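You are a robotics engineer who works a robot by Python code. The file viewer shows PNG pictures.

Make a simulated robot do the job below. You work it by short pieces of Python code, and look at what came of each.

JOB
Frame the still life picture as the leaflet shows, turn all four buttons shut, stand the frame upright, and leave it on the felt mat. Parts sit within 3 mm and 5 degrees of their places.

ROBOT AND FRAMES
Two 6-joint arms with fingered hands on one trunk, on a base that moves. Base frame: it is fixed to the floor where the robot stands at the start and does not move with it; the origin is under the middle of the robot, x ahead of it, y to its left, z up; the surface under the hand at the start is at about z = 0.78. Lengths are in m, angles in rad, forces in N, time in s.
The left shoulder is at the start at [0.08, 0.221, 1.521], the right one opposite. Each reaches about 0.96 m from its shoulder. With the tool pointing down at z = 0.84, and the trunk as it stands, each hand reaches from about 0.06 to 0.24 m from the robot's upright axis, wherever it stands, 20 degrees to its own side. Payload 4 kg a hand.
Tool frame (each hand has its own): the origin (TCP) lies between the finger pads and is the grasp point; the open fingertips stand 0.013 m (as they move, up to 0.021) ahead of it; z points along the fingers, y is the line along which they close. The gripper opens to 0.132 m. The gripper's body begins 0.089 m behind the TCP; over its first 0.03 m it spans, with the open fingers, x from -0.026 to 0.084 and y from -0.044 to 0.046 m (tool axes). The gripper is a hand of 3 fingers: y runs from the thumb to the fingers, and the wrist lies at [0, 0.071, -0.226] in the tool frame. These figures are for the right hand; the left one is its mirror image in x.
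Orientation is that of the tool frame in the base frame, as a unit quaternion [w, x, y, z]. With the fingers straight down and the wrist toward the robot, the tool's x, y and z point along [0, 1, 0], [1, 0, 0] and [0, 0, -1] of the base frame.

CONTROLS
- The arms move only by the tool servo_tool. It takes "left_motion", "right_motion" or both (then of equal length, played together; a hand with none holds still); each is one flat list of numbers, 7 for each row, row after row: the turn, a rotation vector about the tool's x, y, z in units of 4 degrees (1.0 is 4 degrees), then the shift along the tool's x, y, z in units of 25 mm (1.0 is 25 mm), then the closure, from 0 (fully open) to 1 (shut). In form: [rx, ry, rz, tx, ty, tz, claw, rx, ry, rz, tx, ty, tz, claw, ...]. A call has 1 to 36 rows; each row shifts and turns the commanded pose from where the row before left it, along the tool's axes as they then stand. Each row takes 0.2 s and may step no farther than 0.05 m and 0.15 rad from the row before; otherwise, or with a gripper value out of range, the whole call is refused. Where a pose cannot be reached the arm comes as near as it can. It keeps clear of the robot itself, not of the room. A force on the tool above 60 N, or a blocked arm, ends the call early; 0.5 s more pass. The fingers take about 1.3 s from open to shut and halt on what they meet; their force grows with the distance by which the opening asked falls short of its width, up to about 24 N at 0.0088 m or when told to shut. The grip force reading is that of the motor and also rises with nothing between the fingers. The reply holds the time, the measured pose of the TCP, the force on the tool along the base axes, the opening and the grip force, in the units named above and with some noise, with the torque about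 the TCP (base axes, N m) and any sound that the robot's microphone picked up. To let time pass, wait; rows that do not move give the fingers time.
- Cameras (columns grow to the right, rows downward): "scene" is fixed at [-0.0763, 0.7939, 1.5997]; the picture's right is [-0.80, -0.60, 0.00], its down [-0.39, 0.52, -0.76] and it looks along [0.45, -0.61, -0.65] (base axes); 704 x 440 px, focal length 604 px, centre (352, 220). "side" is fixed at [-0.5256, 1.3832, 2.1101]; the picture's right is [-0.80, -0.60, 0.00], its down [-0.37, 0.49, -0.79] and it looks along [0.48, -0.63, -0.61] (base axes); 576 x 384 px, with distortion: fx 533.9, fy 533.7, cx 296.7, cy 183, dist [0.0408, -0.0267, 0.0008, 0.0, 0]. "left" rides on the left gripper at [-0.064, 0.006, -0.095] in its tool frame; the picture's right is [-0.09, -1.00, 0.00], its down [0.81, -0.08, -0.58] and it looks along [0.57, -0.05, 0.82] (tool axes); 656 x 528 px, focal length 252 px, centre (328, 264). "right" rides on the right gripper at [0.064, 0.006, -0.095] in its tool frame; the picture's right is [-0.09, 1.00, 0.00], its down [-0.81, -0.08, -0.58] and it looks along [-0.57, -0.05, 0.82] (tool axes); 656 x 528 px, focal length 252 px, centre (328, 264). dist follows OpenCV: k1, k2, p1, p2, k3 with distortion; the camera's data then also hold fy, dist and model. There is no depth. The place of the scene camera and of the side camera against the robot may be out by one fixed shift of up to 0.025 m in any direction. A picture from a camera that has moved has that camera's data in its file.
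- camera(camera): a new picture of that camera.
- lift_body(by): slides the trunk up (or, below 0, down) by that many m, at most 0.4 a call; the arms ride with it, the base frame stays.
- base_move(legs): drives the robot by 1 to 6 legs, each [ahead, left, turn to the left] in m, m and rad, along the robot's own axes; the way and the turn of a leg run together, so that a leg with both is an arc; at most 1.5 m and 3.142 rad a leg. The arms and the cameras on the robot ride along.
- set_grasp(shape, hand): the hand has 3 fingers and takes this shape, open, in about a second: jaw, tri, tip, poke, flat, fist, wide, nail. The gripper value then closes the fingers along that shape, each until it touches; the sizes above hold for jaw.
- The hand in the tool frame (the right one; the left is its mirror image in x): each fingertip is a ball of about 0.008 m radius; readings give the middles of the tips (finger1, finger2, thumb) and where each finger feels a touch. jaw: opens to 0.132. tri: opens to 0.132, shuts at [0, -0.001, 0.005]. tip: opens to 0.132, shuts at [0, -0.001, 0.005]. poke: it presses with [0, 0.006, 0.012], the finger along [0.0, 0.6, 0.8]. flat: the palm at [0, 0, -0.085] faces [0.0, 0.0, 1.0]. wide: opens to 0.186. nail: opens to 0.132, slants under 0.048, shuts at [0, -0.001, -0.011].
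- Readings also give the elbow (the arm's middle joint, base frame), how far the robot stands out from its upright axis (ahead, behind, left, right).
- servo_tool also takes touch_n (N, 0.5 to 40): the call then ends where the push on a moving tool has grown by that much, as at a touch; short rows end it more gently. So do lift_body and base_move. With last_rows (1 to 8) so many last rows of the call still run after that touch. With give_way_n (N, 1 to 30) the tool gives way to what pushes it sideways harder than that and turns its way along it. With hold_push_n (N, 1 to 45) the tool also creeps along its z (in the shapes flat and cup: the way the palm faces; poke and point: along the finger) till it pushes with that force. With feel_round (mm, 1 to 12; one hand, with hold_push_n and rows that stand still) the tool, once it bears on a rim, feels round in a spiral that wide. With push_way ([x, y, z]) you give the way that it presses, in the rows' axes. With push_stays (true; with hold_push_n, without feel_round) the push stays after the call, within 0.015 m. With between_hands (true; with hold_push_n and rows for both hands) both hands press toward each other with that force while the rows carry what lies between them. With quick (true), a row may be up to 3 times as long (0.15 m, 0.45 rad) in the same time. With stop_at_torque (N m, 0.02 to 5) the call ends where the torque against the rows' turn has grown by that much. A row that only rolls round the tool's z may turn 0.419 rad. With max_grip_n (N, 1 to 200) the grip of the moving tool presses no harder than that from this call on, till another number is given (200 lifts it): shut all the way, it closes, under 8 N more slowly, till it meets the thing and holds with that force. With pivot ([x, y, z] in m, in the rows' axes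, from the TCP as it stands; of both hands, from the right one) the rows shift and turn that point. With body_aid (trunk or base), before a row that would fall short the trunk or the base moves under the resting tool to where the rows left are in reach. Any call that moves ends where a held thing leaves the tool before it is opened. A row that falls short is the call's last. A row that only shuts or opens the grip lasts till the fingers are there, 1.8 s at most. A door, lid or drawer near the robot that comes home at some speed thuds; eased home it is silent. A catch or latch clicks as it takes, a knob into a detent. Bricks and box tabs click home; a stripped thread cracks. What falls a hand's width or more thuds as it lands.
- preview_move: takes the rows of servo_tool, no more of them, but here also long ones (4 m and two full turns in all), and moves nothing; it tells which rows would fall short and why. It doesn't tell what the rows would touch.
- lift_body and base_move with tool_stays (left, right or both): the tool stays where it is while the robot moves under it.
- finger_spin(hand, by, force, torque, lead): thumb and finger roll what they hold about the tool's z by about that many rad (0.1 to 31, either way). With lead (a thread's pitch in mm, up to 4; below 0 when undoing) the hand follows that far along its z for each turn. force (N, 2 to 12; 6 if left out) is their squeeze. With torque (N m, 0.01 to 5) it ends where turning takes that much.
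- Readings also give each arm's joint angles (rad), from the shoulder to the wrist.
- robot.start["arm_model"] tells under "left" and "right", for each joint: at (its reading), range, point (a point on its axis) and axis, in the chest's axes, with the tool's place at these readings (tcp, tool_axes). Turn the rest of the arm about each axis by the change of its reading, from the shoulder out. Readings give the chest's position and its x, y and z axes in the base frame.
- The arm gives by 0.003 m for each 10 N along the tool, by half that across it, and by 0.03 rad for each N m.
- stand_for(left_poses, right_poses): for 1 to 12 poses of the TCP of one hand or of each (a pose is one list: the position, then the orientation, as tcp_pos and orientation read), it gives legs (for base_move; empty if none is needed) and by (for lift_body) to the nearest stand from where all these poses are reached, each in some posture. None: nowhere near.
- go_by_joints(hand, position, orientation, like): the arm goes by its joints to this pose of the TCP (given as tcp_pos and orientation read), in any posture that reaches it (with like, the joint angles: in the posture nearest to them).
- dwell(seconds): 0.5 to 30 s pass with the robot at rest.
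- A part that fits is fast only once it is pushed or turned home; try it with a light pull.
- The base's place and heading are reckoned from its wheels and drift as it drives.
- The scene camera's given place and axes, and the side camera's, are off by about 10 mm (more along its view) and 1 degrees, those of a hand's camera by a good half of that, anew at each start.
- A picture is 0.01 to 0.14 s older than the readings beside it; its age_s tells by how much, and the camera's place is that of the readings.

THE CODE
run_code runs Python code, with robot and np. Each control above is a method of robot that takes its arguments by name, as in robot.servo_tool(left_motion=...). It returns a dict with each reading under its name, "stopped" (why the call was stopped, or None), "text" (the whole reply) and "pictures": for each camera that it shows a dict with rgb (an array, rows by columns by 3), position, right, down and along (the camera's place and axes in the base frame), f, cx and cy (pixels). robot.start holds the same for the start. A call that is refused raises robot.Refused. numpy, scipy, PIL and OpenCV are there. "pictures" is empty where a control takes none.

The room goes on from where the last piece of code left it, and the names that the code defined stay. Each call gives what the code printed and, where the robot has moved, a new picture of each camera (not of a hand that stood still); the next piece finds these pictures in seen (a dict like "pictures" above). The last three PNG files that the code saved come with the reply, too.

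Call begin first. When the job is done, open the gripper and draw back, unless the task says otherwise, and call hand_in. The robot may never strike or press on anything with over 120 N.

Request:
begin()

```text
The code runs in /workdir/runs/start0.
clock: 0.0
left_tcp_pos: [0.7279, 0.221, 0.9892]
left_orientation: [0.175, 0.685, 0.685, 0.175]
left_contact_force: [-0.2, 0.7, -0.9]
left_ft_torque: [0.01, -0.01, 0.0]
left_finger_gap: 0.1319
left_grasp_force: 0.0
left_shape: jaw
left_fingertips: [[-0.0124, 0.0741, 0.0054], [0.0125, 0.0736, 0.0048], [0.0004, -0.0754, 0.004]]
left_joint angles: [0.0, 0.639, 0.0, 0.991, 0.0, -1.826, -0.002]
left_elbow: [0.335, 0.2209, 1.2432]
right_tcp_pos: [0.6637, -0.2105, 0.9842]
right_orientation: [-0.001, 0.707, 0.707, -0.001]
right_contact_force: [0.8, -0.4, -0.4]
right_ft_torque: [0.02, 0.05, 0.01]
right_finger_gap: 0.1317
right_grasp_force: 0.1
right_shape: jaw
right_fingertips: [[0.0116, 0.0728, 0.0051], [-0.0124, 0.0738, 0.0052], [-0.0001, -0.0754, 0.004]]
right_joint angles: [-0.017, 0.949, 0.0, 0.375, 0.012, -2.021, 0.019]
right_elbow: [0.4081, -0.2163, 1.335]
trunk travel left (down, up): [-0.773, 0.067]
robot x, y, heading: [0.0005, 0.002, -0.003]
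stands out: [0.807, 0.29, 0.293, 0.294]
chest position: [0.007, -0.0003, 1.5198]
chest axes: [[1.0, 0.0, -0.0039], [0.0, 1.0, 0.0], [0.0039, 0.0, 1.0]]
at 0 s; pictures: scene, right, left, side
```

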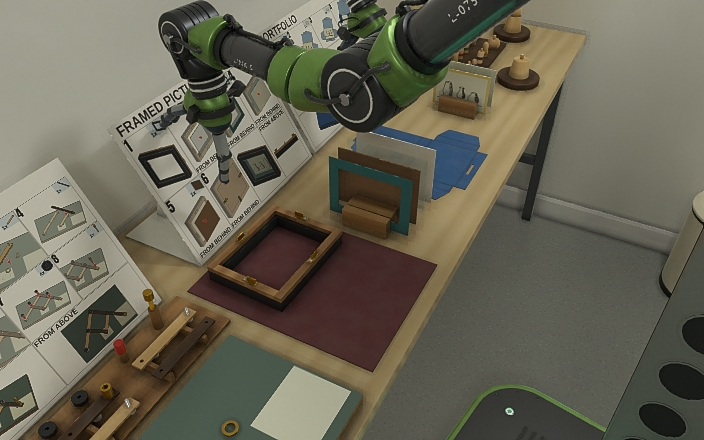

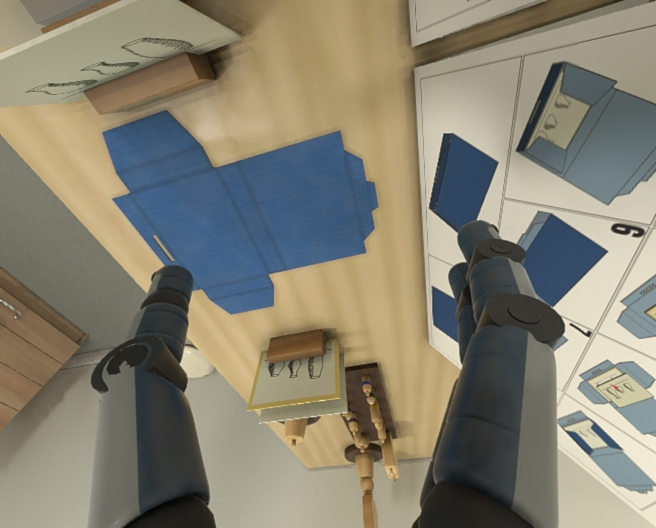

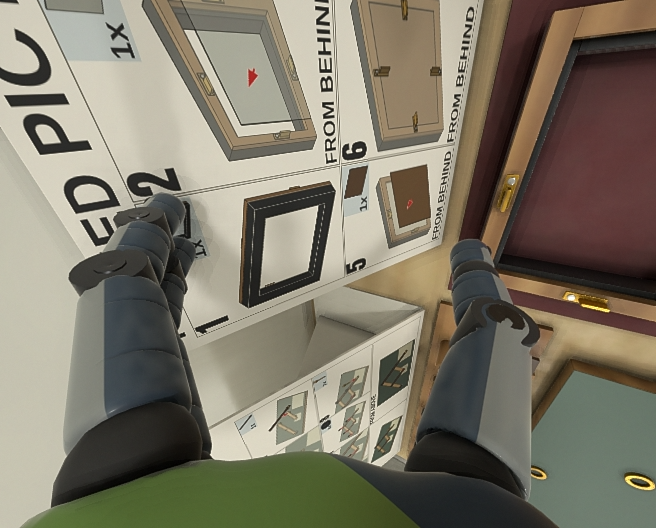

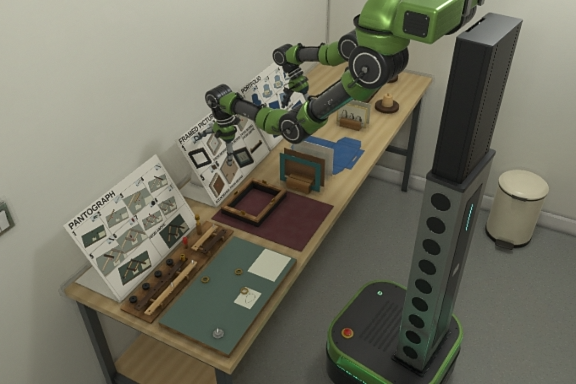

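```python
import numpy as np, cv2, os
from PIL import Image
print(os.getcwd(), os.listdir('.'))
print(robot.start.keys())
for k,v in robot.start.items():
    if k not in ('pictures','text'): print(k, v)
P=robot.start['pictures']
for k,v in P.items():
    print(k,{a:b for a,b in v.items() if a!='rgb'})
def save(img,name,scale=1,box=None):
    im=Image.fromarray(np.asarray(img).astype(np.uint8))
    if box: im=im.crop(box)
    if scale!=1: im=im.resize((int(im.width*scale),int(im.height*scale)),Image.LANCZOS)
    im.save(name)
save(P['scene']['rgb'],'a.png',3.5,(100,50,500,380))
```

```text
/workdir/runs/start0 ['now.json', '.link', '.new', '.mark', '.shown', 'printed.txt', 'pics']
dict_keys(['stopped', 'text', 'clock', 'left_tcp_pos', 'left_orientation', 'left_contact_force', 'left_ft_torque', 'left_finger_gap', 'left_grasp_force', 'left_shape', 'left_fingertips', 'left_joint angles', 'left_elbow', 'right_tcp_pos', 'right_orientation', 'right_contact_force', 'right_ft_torque', 'right_finger_gap', 'right_grasp_force', 'right_shape', 'right_fingertips', 'right_joint angles', 'right_elbow', 'trunk travel left (down, up)', 'robot x, y, heading', 'stands out', 'chest position', 'chest axes', 'pictures', 'arm_model'])
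stopped None
clock 0.0
left_tcp_pos [0.7279, 0.221, 0.9892]
left_orientation [0.175, 0.685, 0.685, 0.175]
left_contact_force [-0.2, 0.7, -0.9]
left_ft_torque [0.01, -0.01, 0.0]
left_finger_gap 0.1319
left_grasp_force 0.0
left_shape jaw
left_fingertips [[-0.0124, 0.0741, 0.0054], [0.0125, 0.0736, 0.0048], [0.0004, -0.0754, 0.004]]
left_joint angles [0.0, 0.639, 0.0, 0.991, 0.0, -1.826, -0.002]
left_elbow [0.335, 0.2209, 1.2432]
right_tcp_pos [0.6637, -0.2105, 0.9842]
right_orientation [-0.001, 0.707, 0.707, -0.001]
right_contact_force [0.8, -0.4, -0.4]
right_ft_torque [0.02, 0.05, 0.01]
right_finger_gap 0.1317
right_grasp_force 0.1
right_shape jaw
right_fingertips [[0.0116, 0.0728, 0.0051], [-0.0124, 0.0738, 0.0052], [-0.0001, -0.0754, 0.004]]
right_joint angles [-0.017, 0.949, 0.0, 0.375, 0.012, -2.021, 0.019]
right_elbow [0.4081, -0.2163, 1.335]
trunk travel left (down, up) [-0.773, 0.067]
robot x, y, heading [0.0005, 0.002, -0.003]
stands out [0.807, 0.29, 0.293, 0.294]
chest position [0.007, -0.0003, 1.5198]
chest axes [[1.0, 0.0, -0.0039], [0.0, 1.0, 0.0], [0.0039, 0.0, 1.0]]
arm_model {'left': {'at': [-0.00017, 0.63879, 0.0, 0.99117, -0.00035, -1.82544, -0.00122], 'range': [[-1.8675, 1.8675], [-1.15192, 2.16421], [0.0, 0.0], [0.03491, 2.56563], [-2.86234, 2.86234], [-2.00713, 2.00713], [-3.00197, 3.00197]], 'point': [[0.0737, 0.2208, 0.1041], [0.0741, 0.2208, 0.0004], [0.1415, 0.2208, -0.0896], [0.3292, 0.2207, -0.277], [0.4408, 0.2207, -0.3079], [0.673, 0.2207, -0.2933], [0.6596, 0.2207, -0.362]], 'axis': [[-0.0039, 0.0, 1.0], [-0.0001, -1.0, 0.0], [0.0, 0.0, 0.0], [-0.0001, -1.0, 0.0], [-0.998, 0.0001, -0.0631], [-0.0001, -1.0, -0.0005], [0.1903, -0.0005, 0.9817]], 'slides': [False, False, False, False, False, False, False], 'tcp': [0.7206, 0.2207, -0.5249], 'tool_axes':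 [[0.0013, 1.0, 0.0002], [0.8744, -0.0013, 0.4852], [0.4852, -0.0004, -0.8744]]}, 'right': {'at': [-0.0178, 0.95033, 0.0, 0.3749, 0.01274, -2.02109, 0.0192], 'range': [[-1.8675, 1.8675], [-1.15192, 2.16421], [0.0, 0.0], [0.03491, 2.56563], [-2.86234, 2.86234], [-2.00713, 2.00713], [-3.00197, 3.00197]], 'point': [[0.0737, -0.2209, 0.104], [0.0741, -0.2209, 0.0004], [0.1659, -0.2193, -0.0646], [0.4019, -0.215, -0.1855], [0.4991, -0.2133, -0.2485], [0.7248, -0.2093, -0.3042], [0.6802, -0.2093, -0.3581]], 'axis': [[0.0039, 0.0, -1.0], [0.0179, -0.9998, 0.0], [0.0, 0.0, 0.0], [0.0179, -0.9998, 0.0], [0.9708, 0.0174, -0.2394], [0.0148, -0.9998, -0.0124], [-0.6382, 0.0001, -0.7699]], 'slides': [False, False, False, False, False, False, False], 'tcp': [0.6555, -0.2092, -0.5302], 'tool_axes': [[0.0, 1.0, 0.0001], [1.0, 0.0, 0.006], [0.006, 0.0001, -1.0]]}}
scene {'position': array([-0.0763,  0.7939,  1.5997]), 'right': array([-0.8019, -0.5975,  0.    ]), 'down': array([-0.3884,  0.5212, -0.7599]), 'along': array([ 0.454 , -0.6093, -0.6501]), 'f': 604.4, 'cx': 352.0, 'cy': 220.0, 'age_s': 0.103}
right {'position': array([ 0.6693, -0.1455,  1.0806]), 'right': array([ 0.9957, -0.0926, -0.0023]), 'down': array([-0.0743, -0.814 ,  0.5761]), 'along': array([-0.0552, -0.5734, -0.8174]), 'f': 251.6, 'cx': 328.0, 'cy': 264.0, 'age_s': 0.108}
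left {'position': array([0.6881, 0.1576, 1.0757]), 'right': array([-0.8745, -0.0925, -0.4763]), 'down': array([-0.3416,  0.8145,  0.4689]), 'along': array([ 0.3445,  0.5728, -0.7438]), 'f': 251.6, 'cx': 328.0, 'cy': 264.0, 'age_s': 0.089}
side {'position': array([-0.5256,  1.3832,  2.1101]), 'right': array([-0.7982, -0.6024,  0.    ]), 'down': array([-0.3684,  0.4882, -0.7912]), 'along': array([ 0.4766, -0.6316, -0.6115]), 'f': 533.9, 'cx': 296.7, 'cy': 183.0, 'fy': 533.7, 'dist': array([ 0.0408, -0.0267,  0.0008,  0.    ,  0.    ]), 'model': 'radial', 'age_s': 0.086}
at 0 s; pictures: a.png
```

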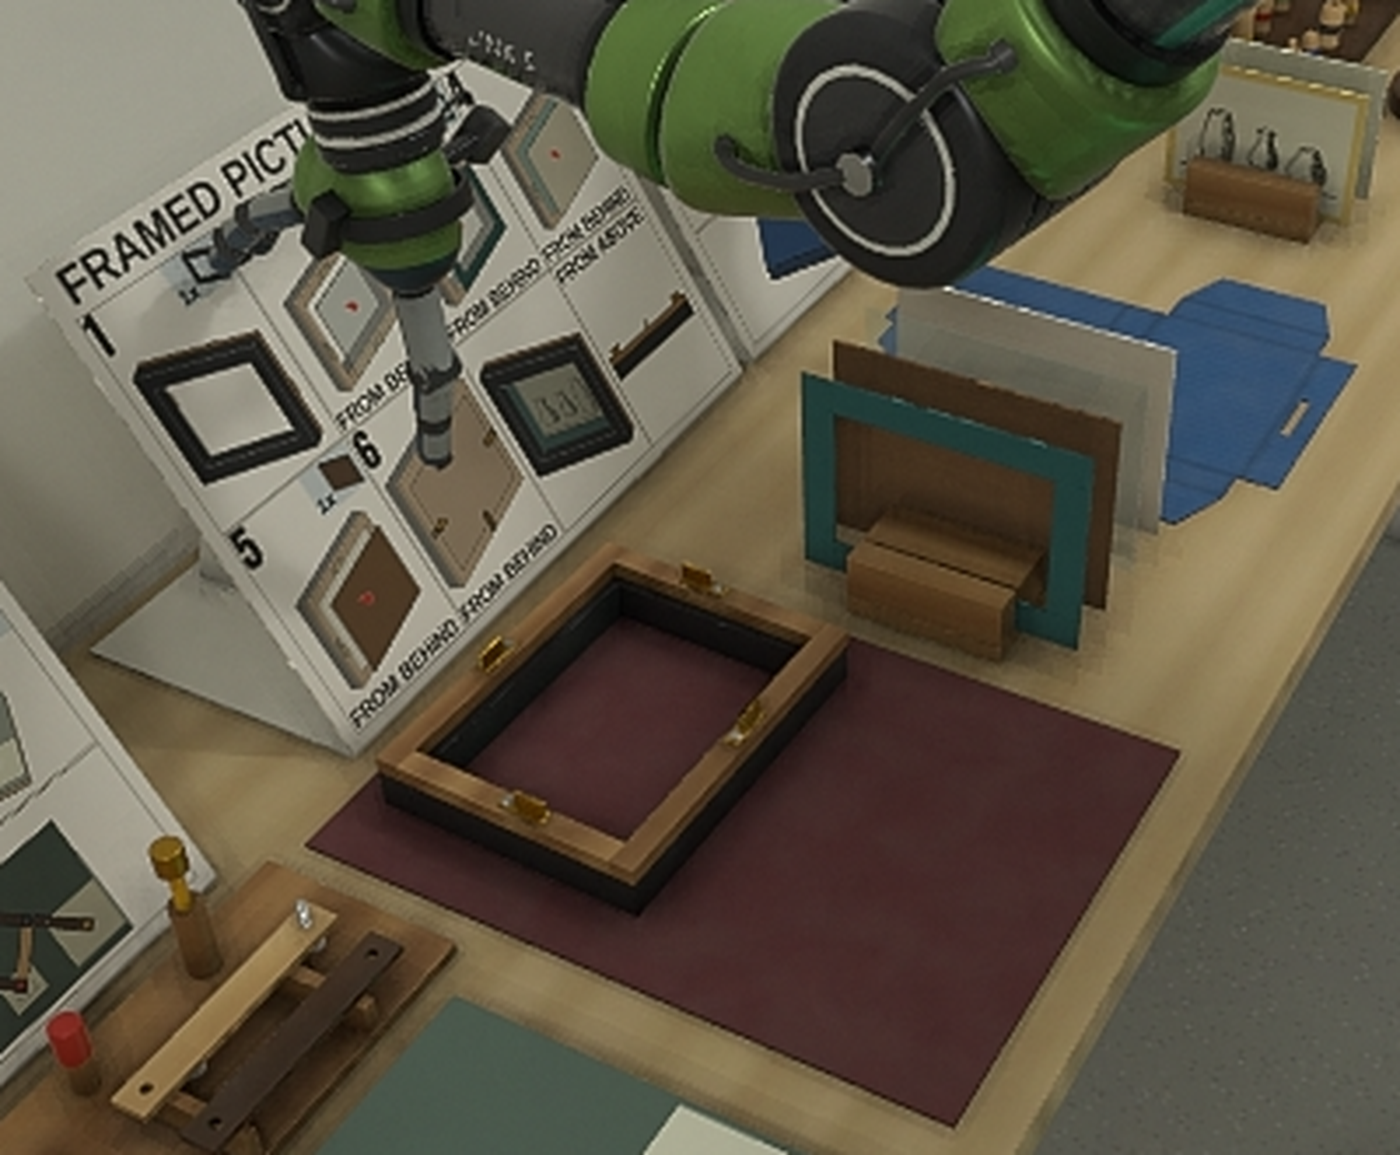

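```python
from scipy.spatial.transform import Rotation as Rot
np.set_printoptions(precision=4,suppress=True,linewidth=160)
def q2R(q): return Rot.from_quat([q[1],q[2],q[3],q[0]]).as_matrix()
def R2q(R):
    q=Rot.from_matrix(R).as_quat(); return [q[3],q[0],q[1],q[2]]
def ray(c,u,v):
    x=(u-c['cx'])/c['f']; y=(v-c['cy'])/c.get('fy',c['f'])
    if 'dist' in c:
        K=np.array([[c['f'],0,c['cx']],[0,c['fy'],c['cy']],[0,0,1]])
        p=cv2.undistortPoints(np.array([[[u,v]]],float),K,np.array(c['dist']))[0,0]; x,y=p
    d=np.array(c['along'])+x*np.array(c['right'])+y*np.array(c['down'])
    return np.array(c['position']),d/np.linalg.norm(d)
def bp(c,u,v,z):
    o,d=ray(c,u,v); return o+d*(z-o[2])/d[2]
def bpp(c,u,v,p0,n):
    o,d=ray(c,u,v); return o+d*np.dot(np.array(p0)-o,n)/np.dot(d,n)
def proj(c,p):
    d=np.array(p)-c['position']; z=d@c['along']
    x=(d@c['right'])/z; y=(d@c['down'])/z
    if 'dist' in c:
        k1,k2,p1,p2,k3=c['dist']; r2=x*x+y*y; s=1+k1*r2+k2*r2*r2
        x,y=x*s+2*p1*x*y+p2*(r2+2*x*x), y*s+p1*(r2+2*y*y)+2*p2*x*y
    return np.array([c['cx']+c['f']*x, c['cy']+c.get('fy',c['f'])*y])
def tri(obs):
    A=np.zeros((3,3));b=np.zeros(3)
    for c,u,v in obs:
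        o,d=ray(c,u,v); M=np.eye(3)-np.outer(d,d); A+=M; b+=M@o
    p=np.linalg.solve(A,b)
    return p,[np.round(proj(c,p)-[u,v],1) for c,u,v in obs]
S=P['scene']
def sc(u,v): return (100+u/3.5,50+v/3.5)
for n,(u,v,z) in dict(mat1=(305,846,.78),mat2=(955,1126,.78),mat3=(1180,750,.78),fr1=(380,765,.81),fr2=(635,878,.81),fr3=(848,635,.81),fr4=(610,542,.81),frb=(638,913,.78),rackA=(850,612,.78),rackB=(1003,660,.78),teal1=(1077,648,.785),teal2=(806,560,.785),back=(1104,608,.785),leaf1=(352,755,.78),leaf2=(742,372,.78),pic=(1160,533,.785)).items():
    print(n,bp(S,*sc(u,v),z))
save(P['left']['rgb'],'a.png',2)
save(P['right']['rgb'],'b.png',2)
save(P['side']['rgb'],'c.png',4,(150,50,450,270))
```

```text
mat1 [0.6176 0.3682 0.78  ]
mat2 [0.2443 0.3074 0.78  ]
mat3 [0.2867 0.0328 0.78  ]
fr1 [0.6045 0.3213 0.81  ]
fr2 [0.4444 0.3004 0.81  ]
fr3 [0.4699 0.0929 0.81  ]
fr4 [0.633  0.1112 0.81  ]
frb [0.4472 0.2984 0.78  ]
rackA [0.5021 0.0493 0.78  ]
rackB [0.4059 0.0302 0.78  ]
teal1 [0.3746 0.0009 0.785 ]
teal2 [0.5489 0.0317 0.785 ]
back [ 0.3809 -0.0383  0.785 ]
leaf1 [0.6484 0.3071 0.78  ]
leaf2 [ 0.7118 -0.1045  0.78  ]
pic [ 0.3909 -0.1185  0.785 ]
at 0 s; pictures: a.png, b.png, c.png
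```

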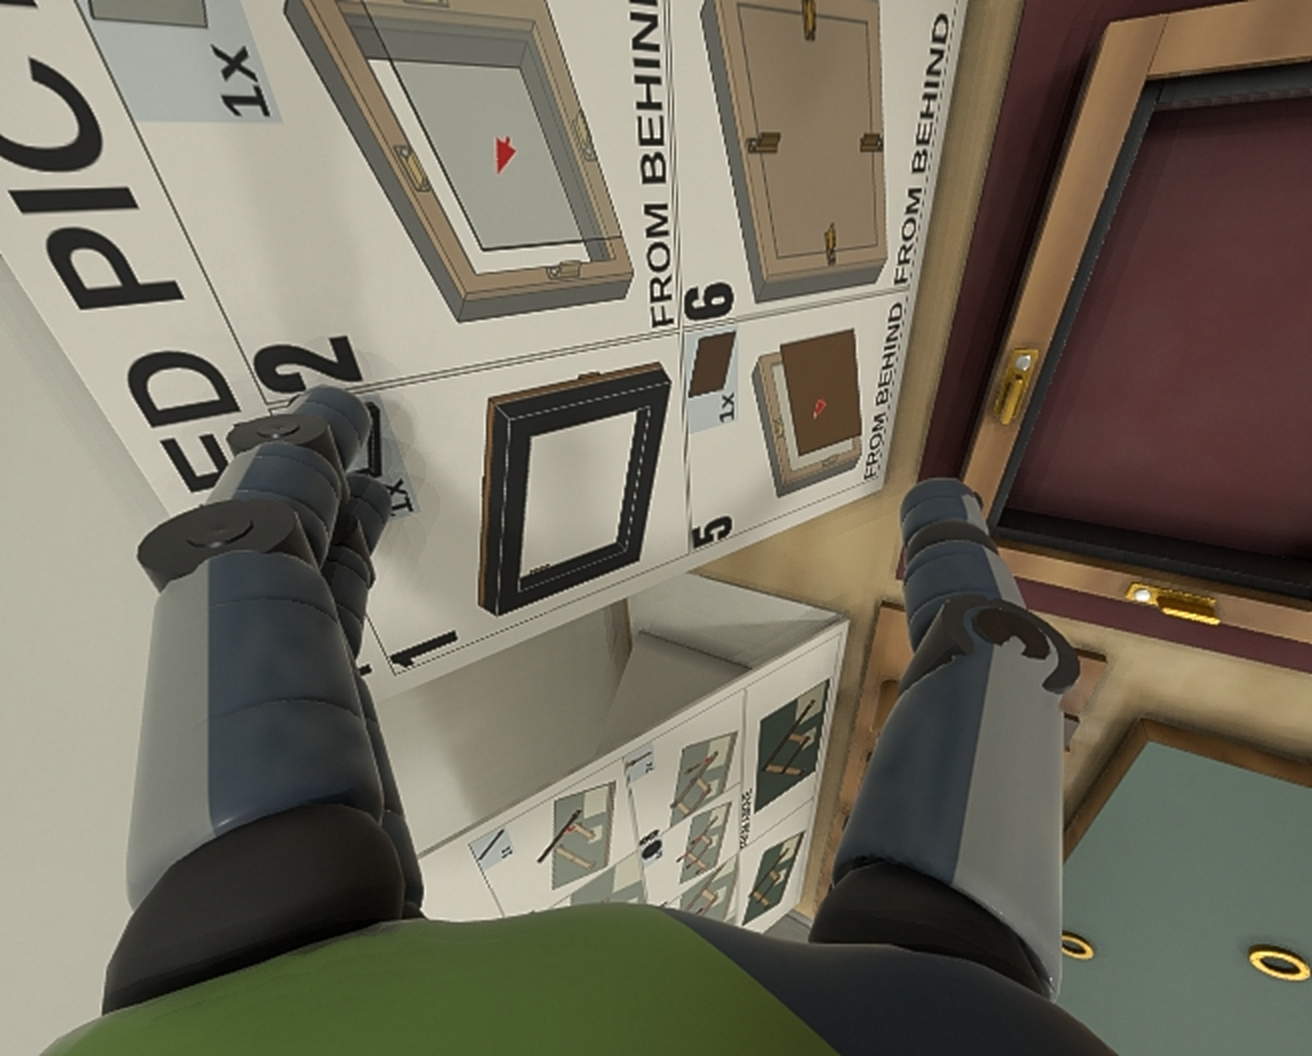

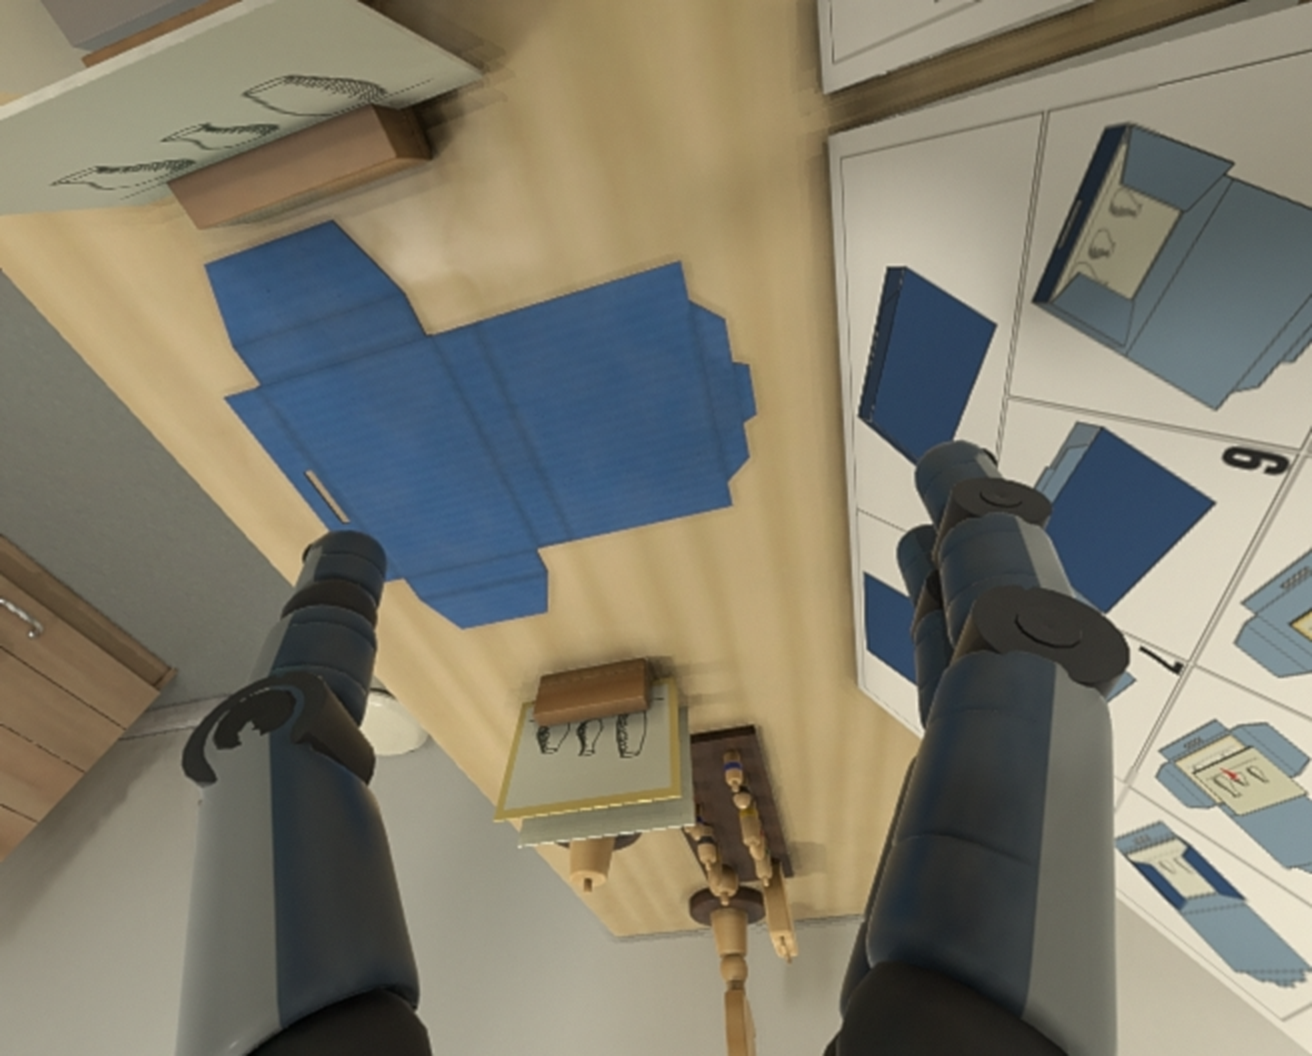

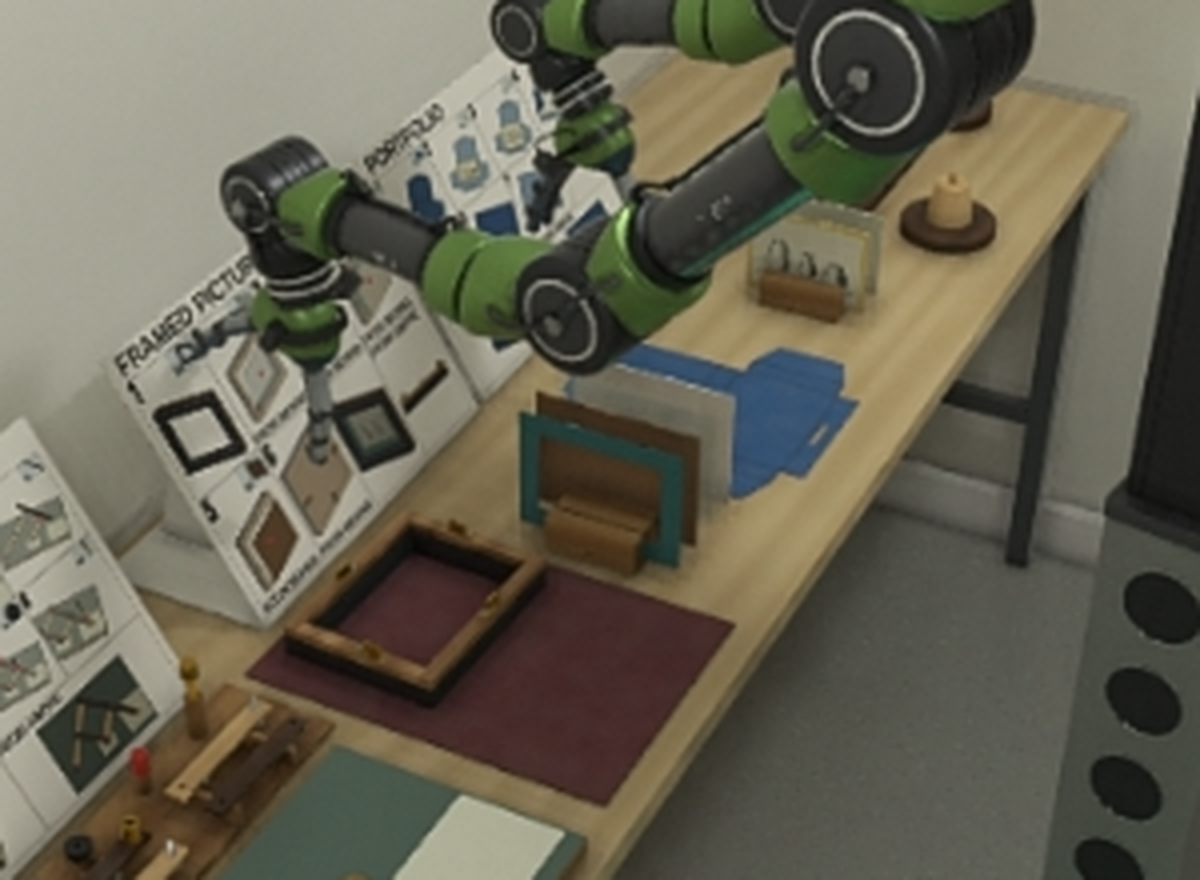

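```python
from scipy.spatial.transform import Slerp
st=dict(robot.start)
claw={'left':0.0,'right':0.0}
def upd(r):
    for k,v in r.items():
        if k!='pictures': st[k]=v
    return r
def pose(h): return np.array(st[h+'_tcp_pos']), q2R(st[h+'_orientation'])
def brief(h,r=None):
    p,R=pose(h)
    print(h,'p',p,'z',R[:,2].round(3),'y',R[:,1].round(3),'F',st[h+'_contact_force'],'T',st[h+'_ft_torque'],'gap',st[h+'_finger_gap'],'grip',st[h+'_grasp_force'],'stop',st.get('stopped'))
def rows_between(p0,R0,p1,R1,c0,c1,step=0.025,astep=0.1,n=None):
    ang=np.linalg.norm(Rot.from_matrix(R0.T@R1).as_rotvec()); d=np.linalg.norm(p1-p0)
    if n is None: n=max(1,int(np.ceil(max(d/step,ang/astep))))
    rv=Rot.from_matrix(R0.T@R1).as_rotvec()/n
    rows=[];R=R0.copy()
    for i in range(n):
        t=R.T@((p1-p0)/n)
        rows.append(list(rv/np.radians(4))+list(t/0.025)+[c0+(c1-c0)*(i+1)/n])
        R=R@Rot.from_rotvec(rv).as_matrix()
    return rows
def flat(rows): return [float(x) for r in rows for x in r]
def servo(h,rows,**kw):
    r=None
    for i in range(0,len(rows),36):
        r=upd(robot.servo_tool(**{h+'_motion':flat(rows[i:i+36])},**kw))
        claw[h]=rows[min(i+35,len(rows)-1)][6]
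        if r['stopped']: break
    return r
def move(h,p=None,R=None,c=None,step=0.025,astep=0.1,n=None,still=0,show=True,**kw):
    p0,R0=pose(h)
    p=p0 if p is None else np.array(p,float); R=R0 if R is None else R
    c=claw[h] if c is None else c
    rows=rows_between(p0,R0,p,R,claw[h],c,step,astep,n)+[[0]*6+[c]]*still
    r=servo(h,rows,**kw)
    if show: brief(h)
    return r
def prev(h,wps):
    p0,R0=pose(h); rows=[]
    for p,R in wps:
        p=np.array(p,float); rows+=rows_between(p0,R0,p,R,0,0,0.08,0.25); p0,R0=p,R
    r=robot.preview_move(**{h+'_motion':flat(rows)})
    return r['text']
def Rzy(z,y):
    z=np.array(z,float);z/=np.linalg.norm(z);y=np.array(y,float);y=y-z*(y@z);y/=np.linalg.norm(y)
    return np.column_stack([np.cross(y,z),y,z])
def cam(name):
    r=robot.camera(camera=name); return r['pictures'][name]
p,R=pose('left')
r=move('left',[0.60,0.25,1.08])
print(r['text'])
Rv=Rzy([1,0.15,-0.15],[-0.15,1,0])
print(prev('left',[([0.55,0.10,1.08],Rv)]))
```

```text
left p [0.6815 0.2311 1.0214] z [ 0.478  0.001 -0.878] y [ 0.878 -0.002  0.478] F [0.2, -0.9, 0.2] T [0.0, 0.0, 0.01] gap 0.1319 grip 0.1 stop None
clock: 1.9
left_tcp_pos: [0.6815, 0.2311, 1.0214]
left_orientation: [0.174, 0.686, 0.685, 0.175]
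left_contact_force: [0.2, -0.9, 0.2]
left_ft_torque: [0.0, 0.0, 0.01]
left_finger_gap: 0.1319
left_grasp_force: 0.1
left_shape: jaw
left_fingertips: [[-0.0124, 0.0741, 0.0054], [0.0125, 0.0736, 0.0048], [0.0004, -0.0754, 0.004]]
left_joint angles: [0.017, 0.49, 0.0, 1.333, -0.005, -2.021, -0.021]
left_elbow: [0.2896, 0.2243, 1.2091]
left hand out of reach, approached as far as the arm can: row 3 (row 3: joint 5 at its end (1 is at the shoulder); short by 0.011 m and 0.0 rad)
right_tcp_pos: [0.664, -0.2105, 0.984]
right_orientation: [-0.001, 0.707, 0.707, -0.001]
right_contact_force: [-0.1, 0.3, 0.6]
right_ft_torque: [-0.02, 0.0, 0.0]
right_finger_gap: 0.1317
right_grasp_force: 0.0
right_shape: jaw
right_fingertips: [[0.0116, 0.0728, 0.0051], [-0.0124, 0.0738, 0.0052], [-0.0001, -0.0754, 0.004]]
right_joint angles: [-0.017, 0.969, 0.0, 0.337, 0.012, -2.004, 0.019]
right_elbow: [0.4077, -0.2115, 1.3398]
left joints allow a turn about the tool's z of: [2.967, -2.967]
trunk travel left (down, up): [-0.773, 0.067]
robot x, y, heading: [0.0005, 0.002, -0.003]
stands out: [0.79, 0.29, 0.294, 0.294]
chest position: [0.0068, -0.0003, 1.5198]
chest axes: [[1.0, 0.0, -0.0038], [0.0, 1.0, -0.0001], [0.0038, 0.0001, 1.0]]
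every row is in reach
left fingertips at the last pose, as now bent (base frame): [[0.544, 0.174, 1.093], [0.541, 0.174, 1.069], [0.564, 0.026, 1.081]]
at 2 s; pictures: scene, left, side
```

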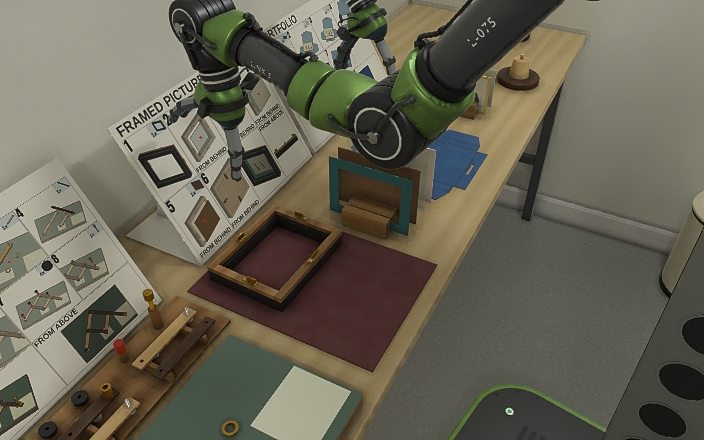

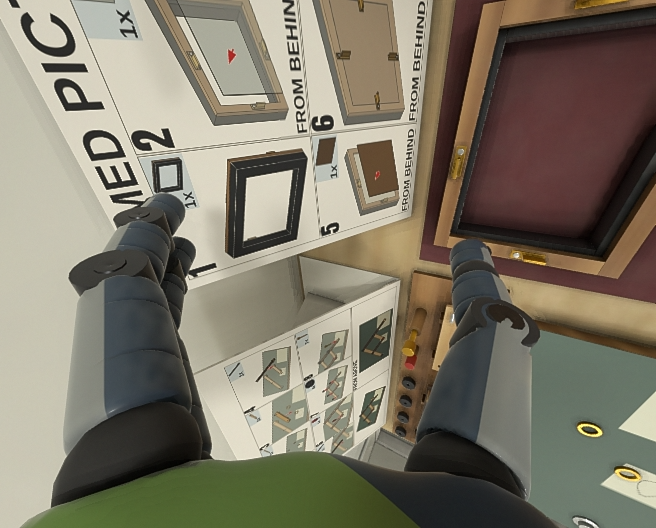

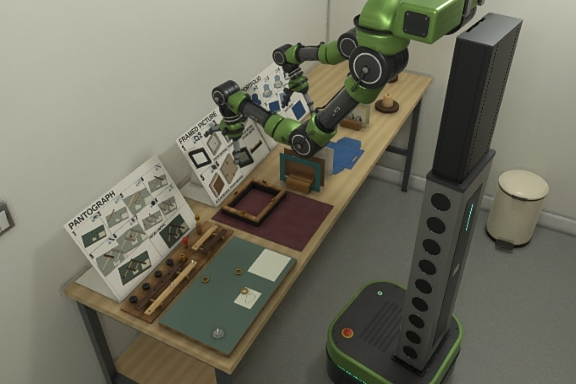

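```python
AM=robot.start['arm_model']
def chest(s=None):
    s=s or st
    return np.array(s['chest position'],float), np.array(s['chest axes'],float).T
def fk_local(h,q):
    m=AM[h]; R=np.eye(3); t=np.zeros(3); pts=[]; axs=[]
    for i in range(7):
        a=np.array(m['axis'][i]); p=np.array(m['point'][i])
        pts.append(R@p+t); axs.append(R@a)
        if np.linalg.norm(a)<.5: continue
        Ri=Rot.from_rotvec(a/np.linalg.norm(a)*(q[i]-m['at'][i])).as_matrix()
        t=R@(p-Ri@p)+t; R=R@Ri
    return R@np.array(m['tcp'])+t, R@np.array(m['tool_axes']).T, np.array(pts), np.array(axs)
def fk(h,q,ch=None):
    cp,cR=ch or chest()
    p,R,pts,axs=fk_local(h,q)
    return cp+cR@p, cR@R, pts@cR.T+cp, axs@cR.T
for h in ('left','right'):
    p,R,pts,axs=fk(h,st[h+'_joint angles']); print(p,pose(h)[0],Rot.from_matrix(R.T@pose(h)[1]).as_rotvec()); print(pts)
IDX=[0,1,3,4,5,6]
def ik(h,p,R,q0=None,ch=None,it=60):
    q=np.array(st[h+'_joint angles'] if q0 is None else q0,float); rg=np.array(AM[h]['range'])
    for k in range(it):
        pp,RR,pts,axs=fk(h,q,ch)
        e=np.r_[p-pp,0.3*Rot.from_matrix(R@RR.T).as_rotvec()]
        if np.linalg.norm(e)<2e-4: break
        J=np.array([np.r_[np.cross(axs[i],pp-pts[i]),0.3*axs[i]] for i in IDX]).T
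        dq=np.linalg.solve(J.T@J+1e-4*np.eye(6),J.T@e)
        dq*=min(1,0.4/np.abs(dq).max())
        q[IDX]+=dq; q=np.clip(q,rg[:,0],rg[:,1])
    return q,np.linalg.norm(e)
def margin(h,q):
    rg=np.array(AM[h]['range']); return np.minimum(q-rg[:,0],rg[:,1]-q)[IDX].min()
def iks(h,p,R,ch=None):
    out=[]
    for r in (0,1.5,-1.5,2.6,-2.6):
        for w in (-1.2,1.2):
            for l in (0,2.2,-2.2):
                q,e=ik(h,np.array(p,float),R,[0,.5,0,1.,r,w,l],ch,40)
                if e<1e-3 and not any(np.abs(q-o).max()<.05 for o in out): out.append(q)
    return out
def checkpath(h,wps,ch=None,q0=None,start=None,verbose=True):
    p0,R0=start or pose(h); q=np.array(st[h+'_joint angles'] if q0 is None else q0,float); ok=True
    for p,R in wps:
        p=np.array(p,float); rv=Rot.from_matrix(R0.T@R).as_rotvec()
        n=max(1,int(max(np.linalg.norm(p-p0)/0.02,np.linalg.norm(rv)/0.08))); mm=9; me=0; zmin=9; mj=0
        for i in range(1,n+1):
            qn,e=ik(h,p0+(p-p0)*i/n,R0@Rot.from_rotvec(rv*i/n).as_matrix(),q,ch); mj=max(mj,np.abs(qn-q).max()); q=qn
            mm=min(mm,margin(h,q)); me=max(me,e); pts=fk(h,q,ch)[2]; zmin=min(zmin,pts[3:,2].min())
        if verbose: print('to',p,'q',q.round(2),'margin %.2f err %.4f jump %.2f zmin %.2f'%(mm,me,mj,zmin),'elb',pts[3].round(2),'wr',pts[5].round(2))
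        ok&=me<1e-3; p0,R0=p,R
    return ok,q
checkpath('left',[([0.58,0.10,1.08],Rv)])
```

```text
[0.6776 0.2299 1.0237] [0.6815 0.2311 1.0214] [ 0.0017  0.0015 -0.0006]
[[0.0809 0.2205 1.6236]
 [0.0809 0.2205 1.5199]
 [0.1338 0.2214 1.4207]
 [0.2908 0.224  1.2069]
 [0.4062 0.226  1.1976]
 [0.6315 0.2298 1.2556]
 [0.6177 0.2299 1.187 ]]
[ 0.6609 -0.2102  0.9872] [ 0.664  -0.2105  0.984 ] [ 0.0029  0.0007 -0.0007]
[[ 0.0809 -0.2212  1.6235]
 [ 0.0809 -0.2212  1.5199]
 [ 0.1737 -0.2197  1.4563]
 [ 0.4114 -0.2155  1.3389]
 [ 0.5072 -0.2139  1.2737]
 [ 0.7315 -0.2101  1.2128]
 [ 0.6866 -0.2101  1.1592]]
to [0.58 0.1  1.08] q [-0.3  -0.27  0.    1.85  1.12 -0.28  0.54] margin 0.01 err 0.0001 jump 0.12 zmin 1.11 elb [0.02 0.24 1.15] wr [0.35 0.14 1.11]
at 2 s; pictures: none, as the robot has not moved
```

```python
r=move('left',[0.60,0.09,1.08],Rv)
L1=cam('left'); save(L1['rgb'],'a.png',2.2)
print(L1['position'],L1['along'])
```

```text
left p [0.5981 0.0895 1.0804] z [ 0.978  0.149 -0.145] y [-0.152  0.988 -0.007] F [-0.1, -0.6, -0.3] T [0.02, 0.01, -0.01] gap 0.1319 grip 0.1 stop None
[0.5152 0.0818 1.1566] [ 0.7283  0.0533 -0.6832]
at 6 s; pictures: scene, left, side, a.png
```

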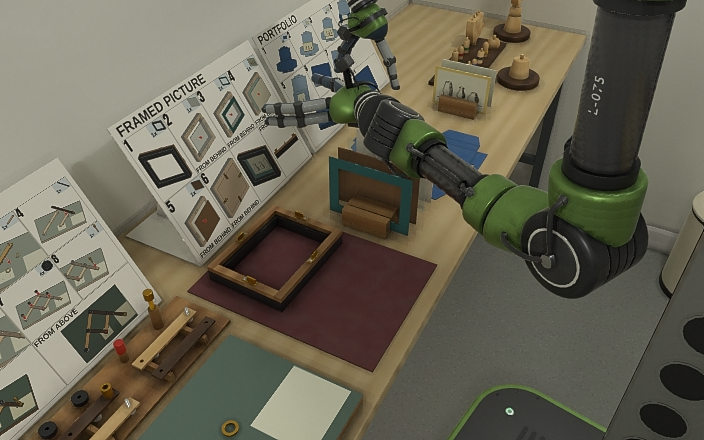

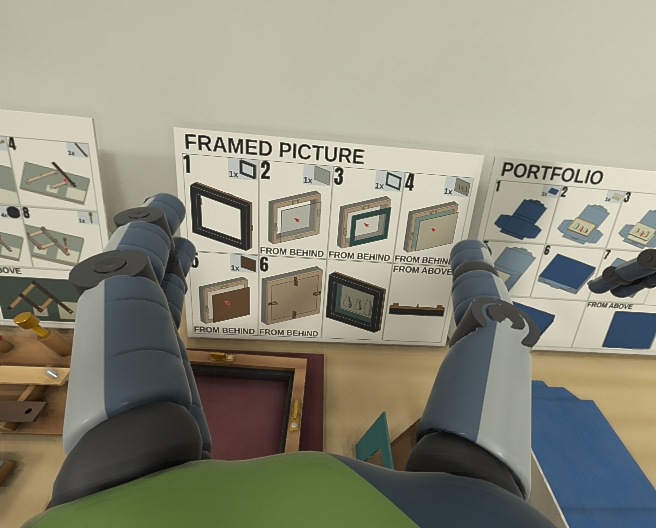

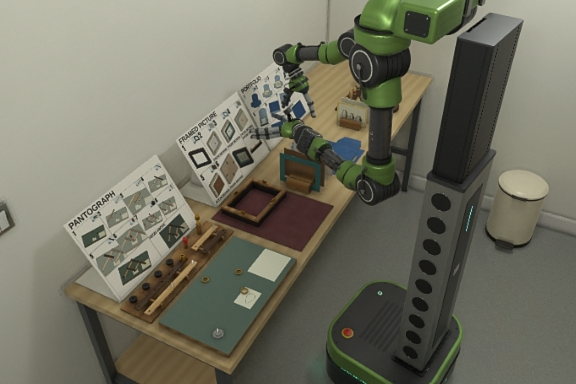

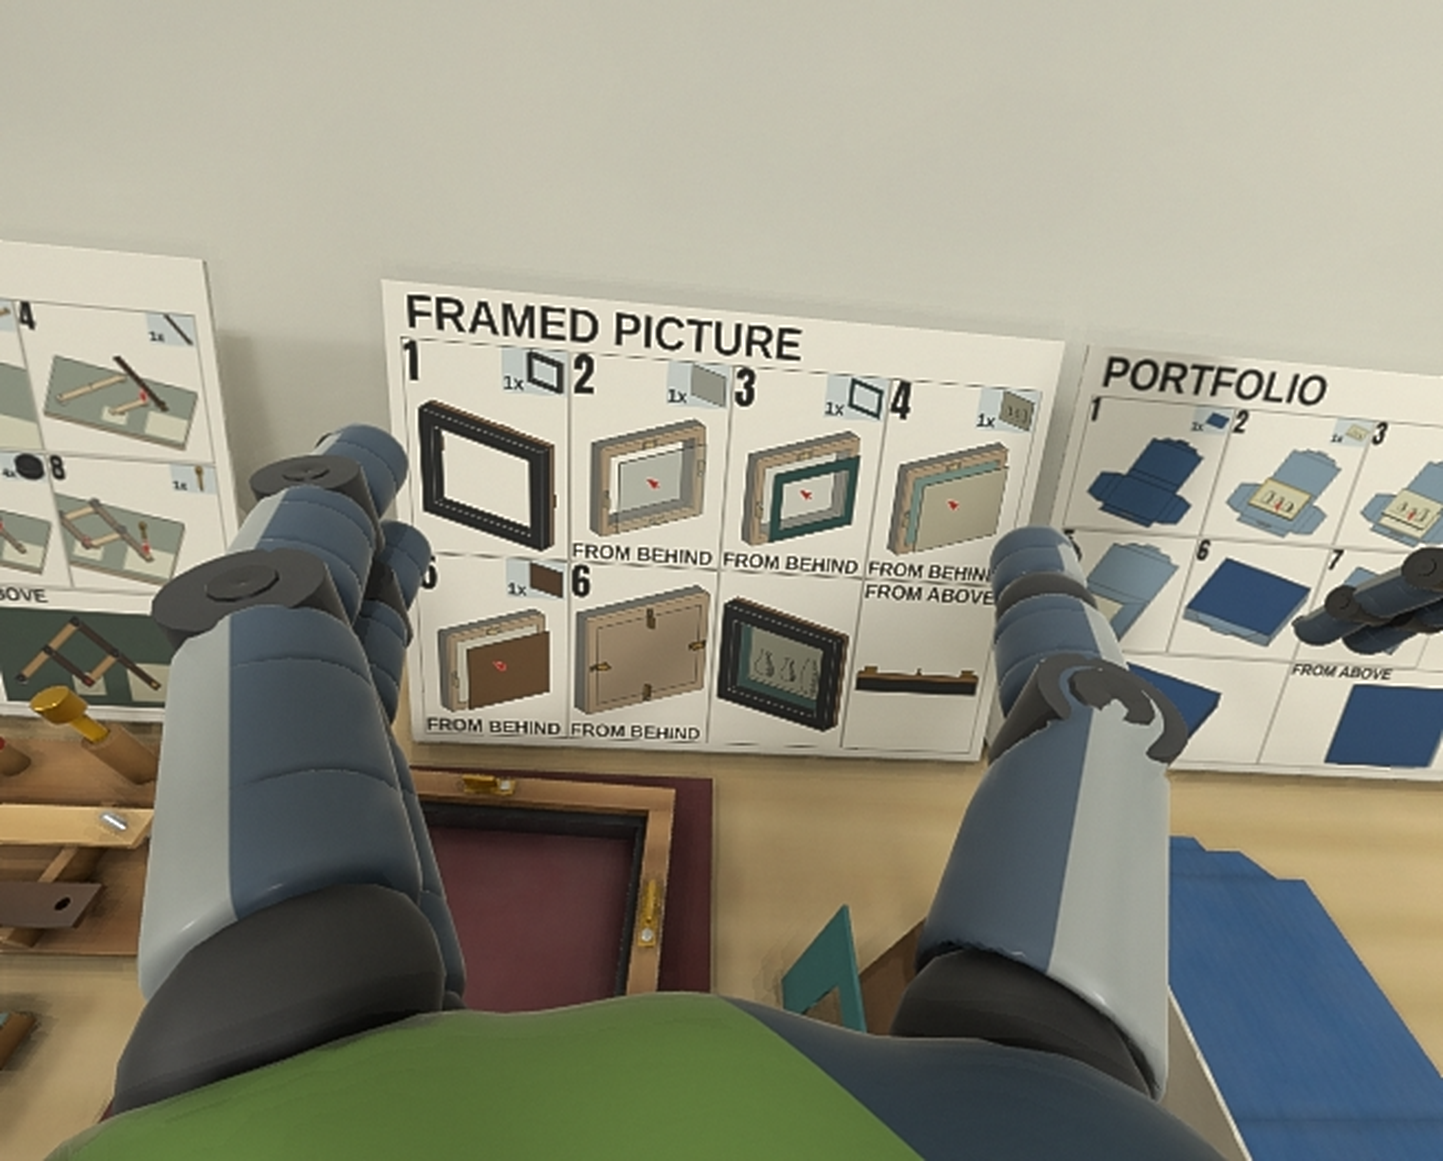

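```python
Rv2=Rzy([1,0.15,-0.2],[-0.15,1,0])
checkpath('left',[([0.68,0.10,1.0],Rv2)])
r=move('left',[0.68,0.10,1.0],Rv2)
L2=cam('left'); save(L2['rgb'],'a.png',2.4)
```

```text
to [0.68 0.1  1.  ] q [-0.22  0.04  0.    1.33  1.68 -0.34 -0.04] margin 0.86 err 0.0000 jump 0.13 zmin 1.03 elb [0.13 0.21 1.15] wr [0.45 0.14 1.04]
left p [0.6809 0.1009 0.9997] z [ 0.972  0.141 -0.189] y [-0.143  0.99   0.004] F [0.3, -0.2, 0.1] T [0.01, -0.05, 0.0] gap 0.1319 grip 0.1 stop None
at 8 s; pictures: scene, left, side, a.png
```

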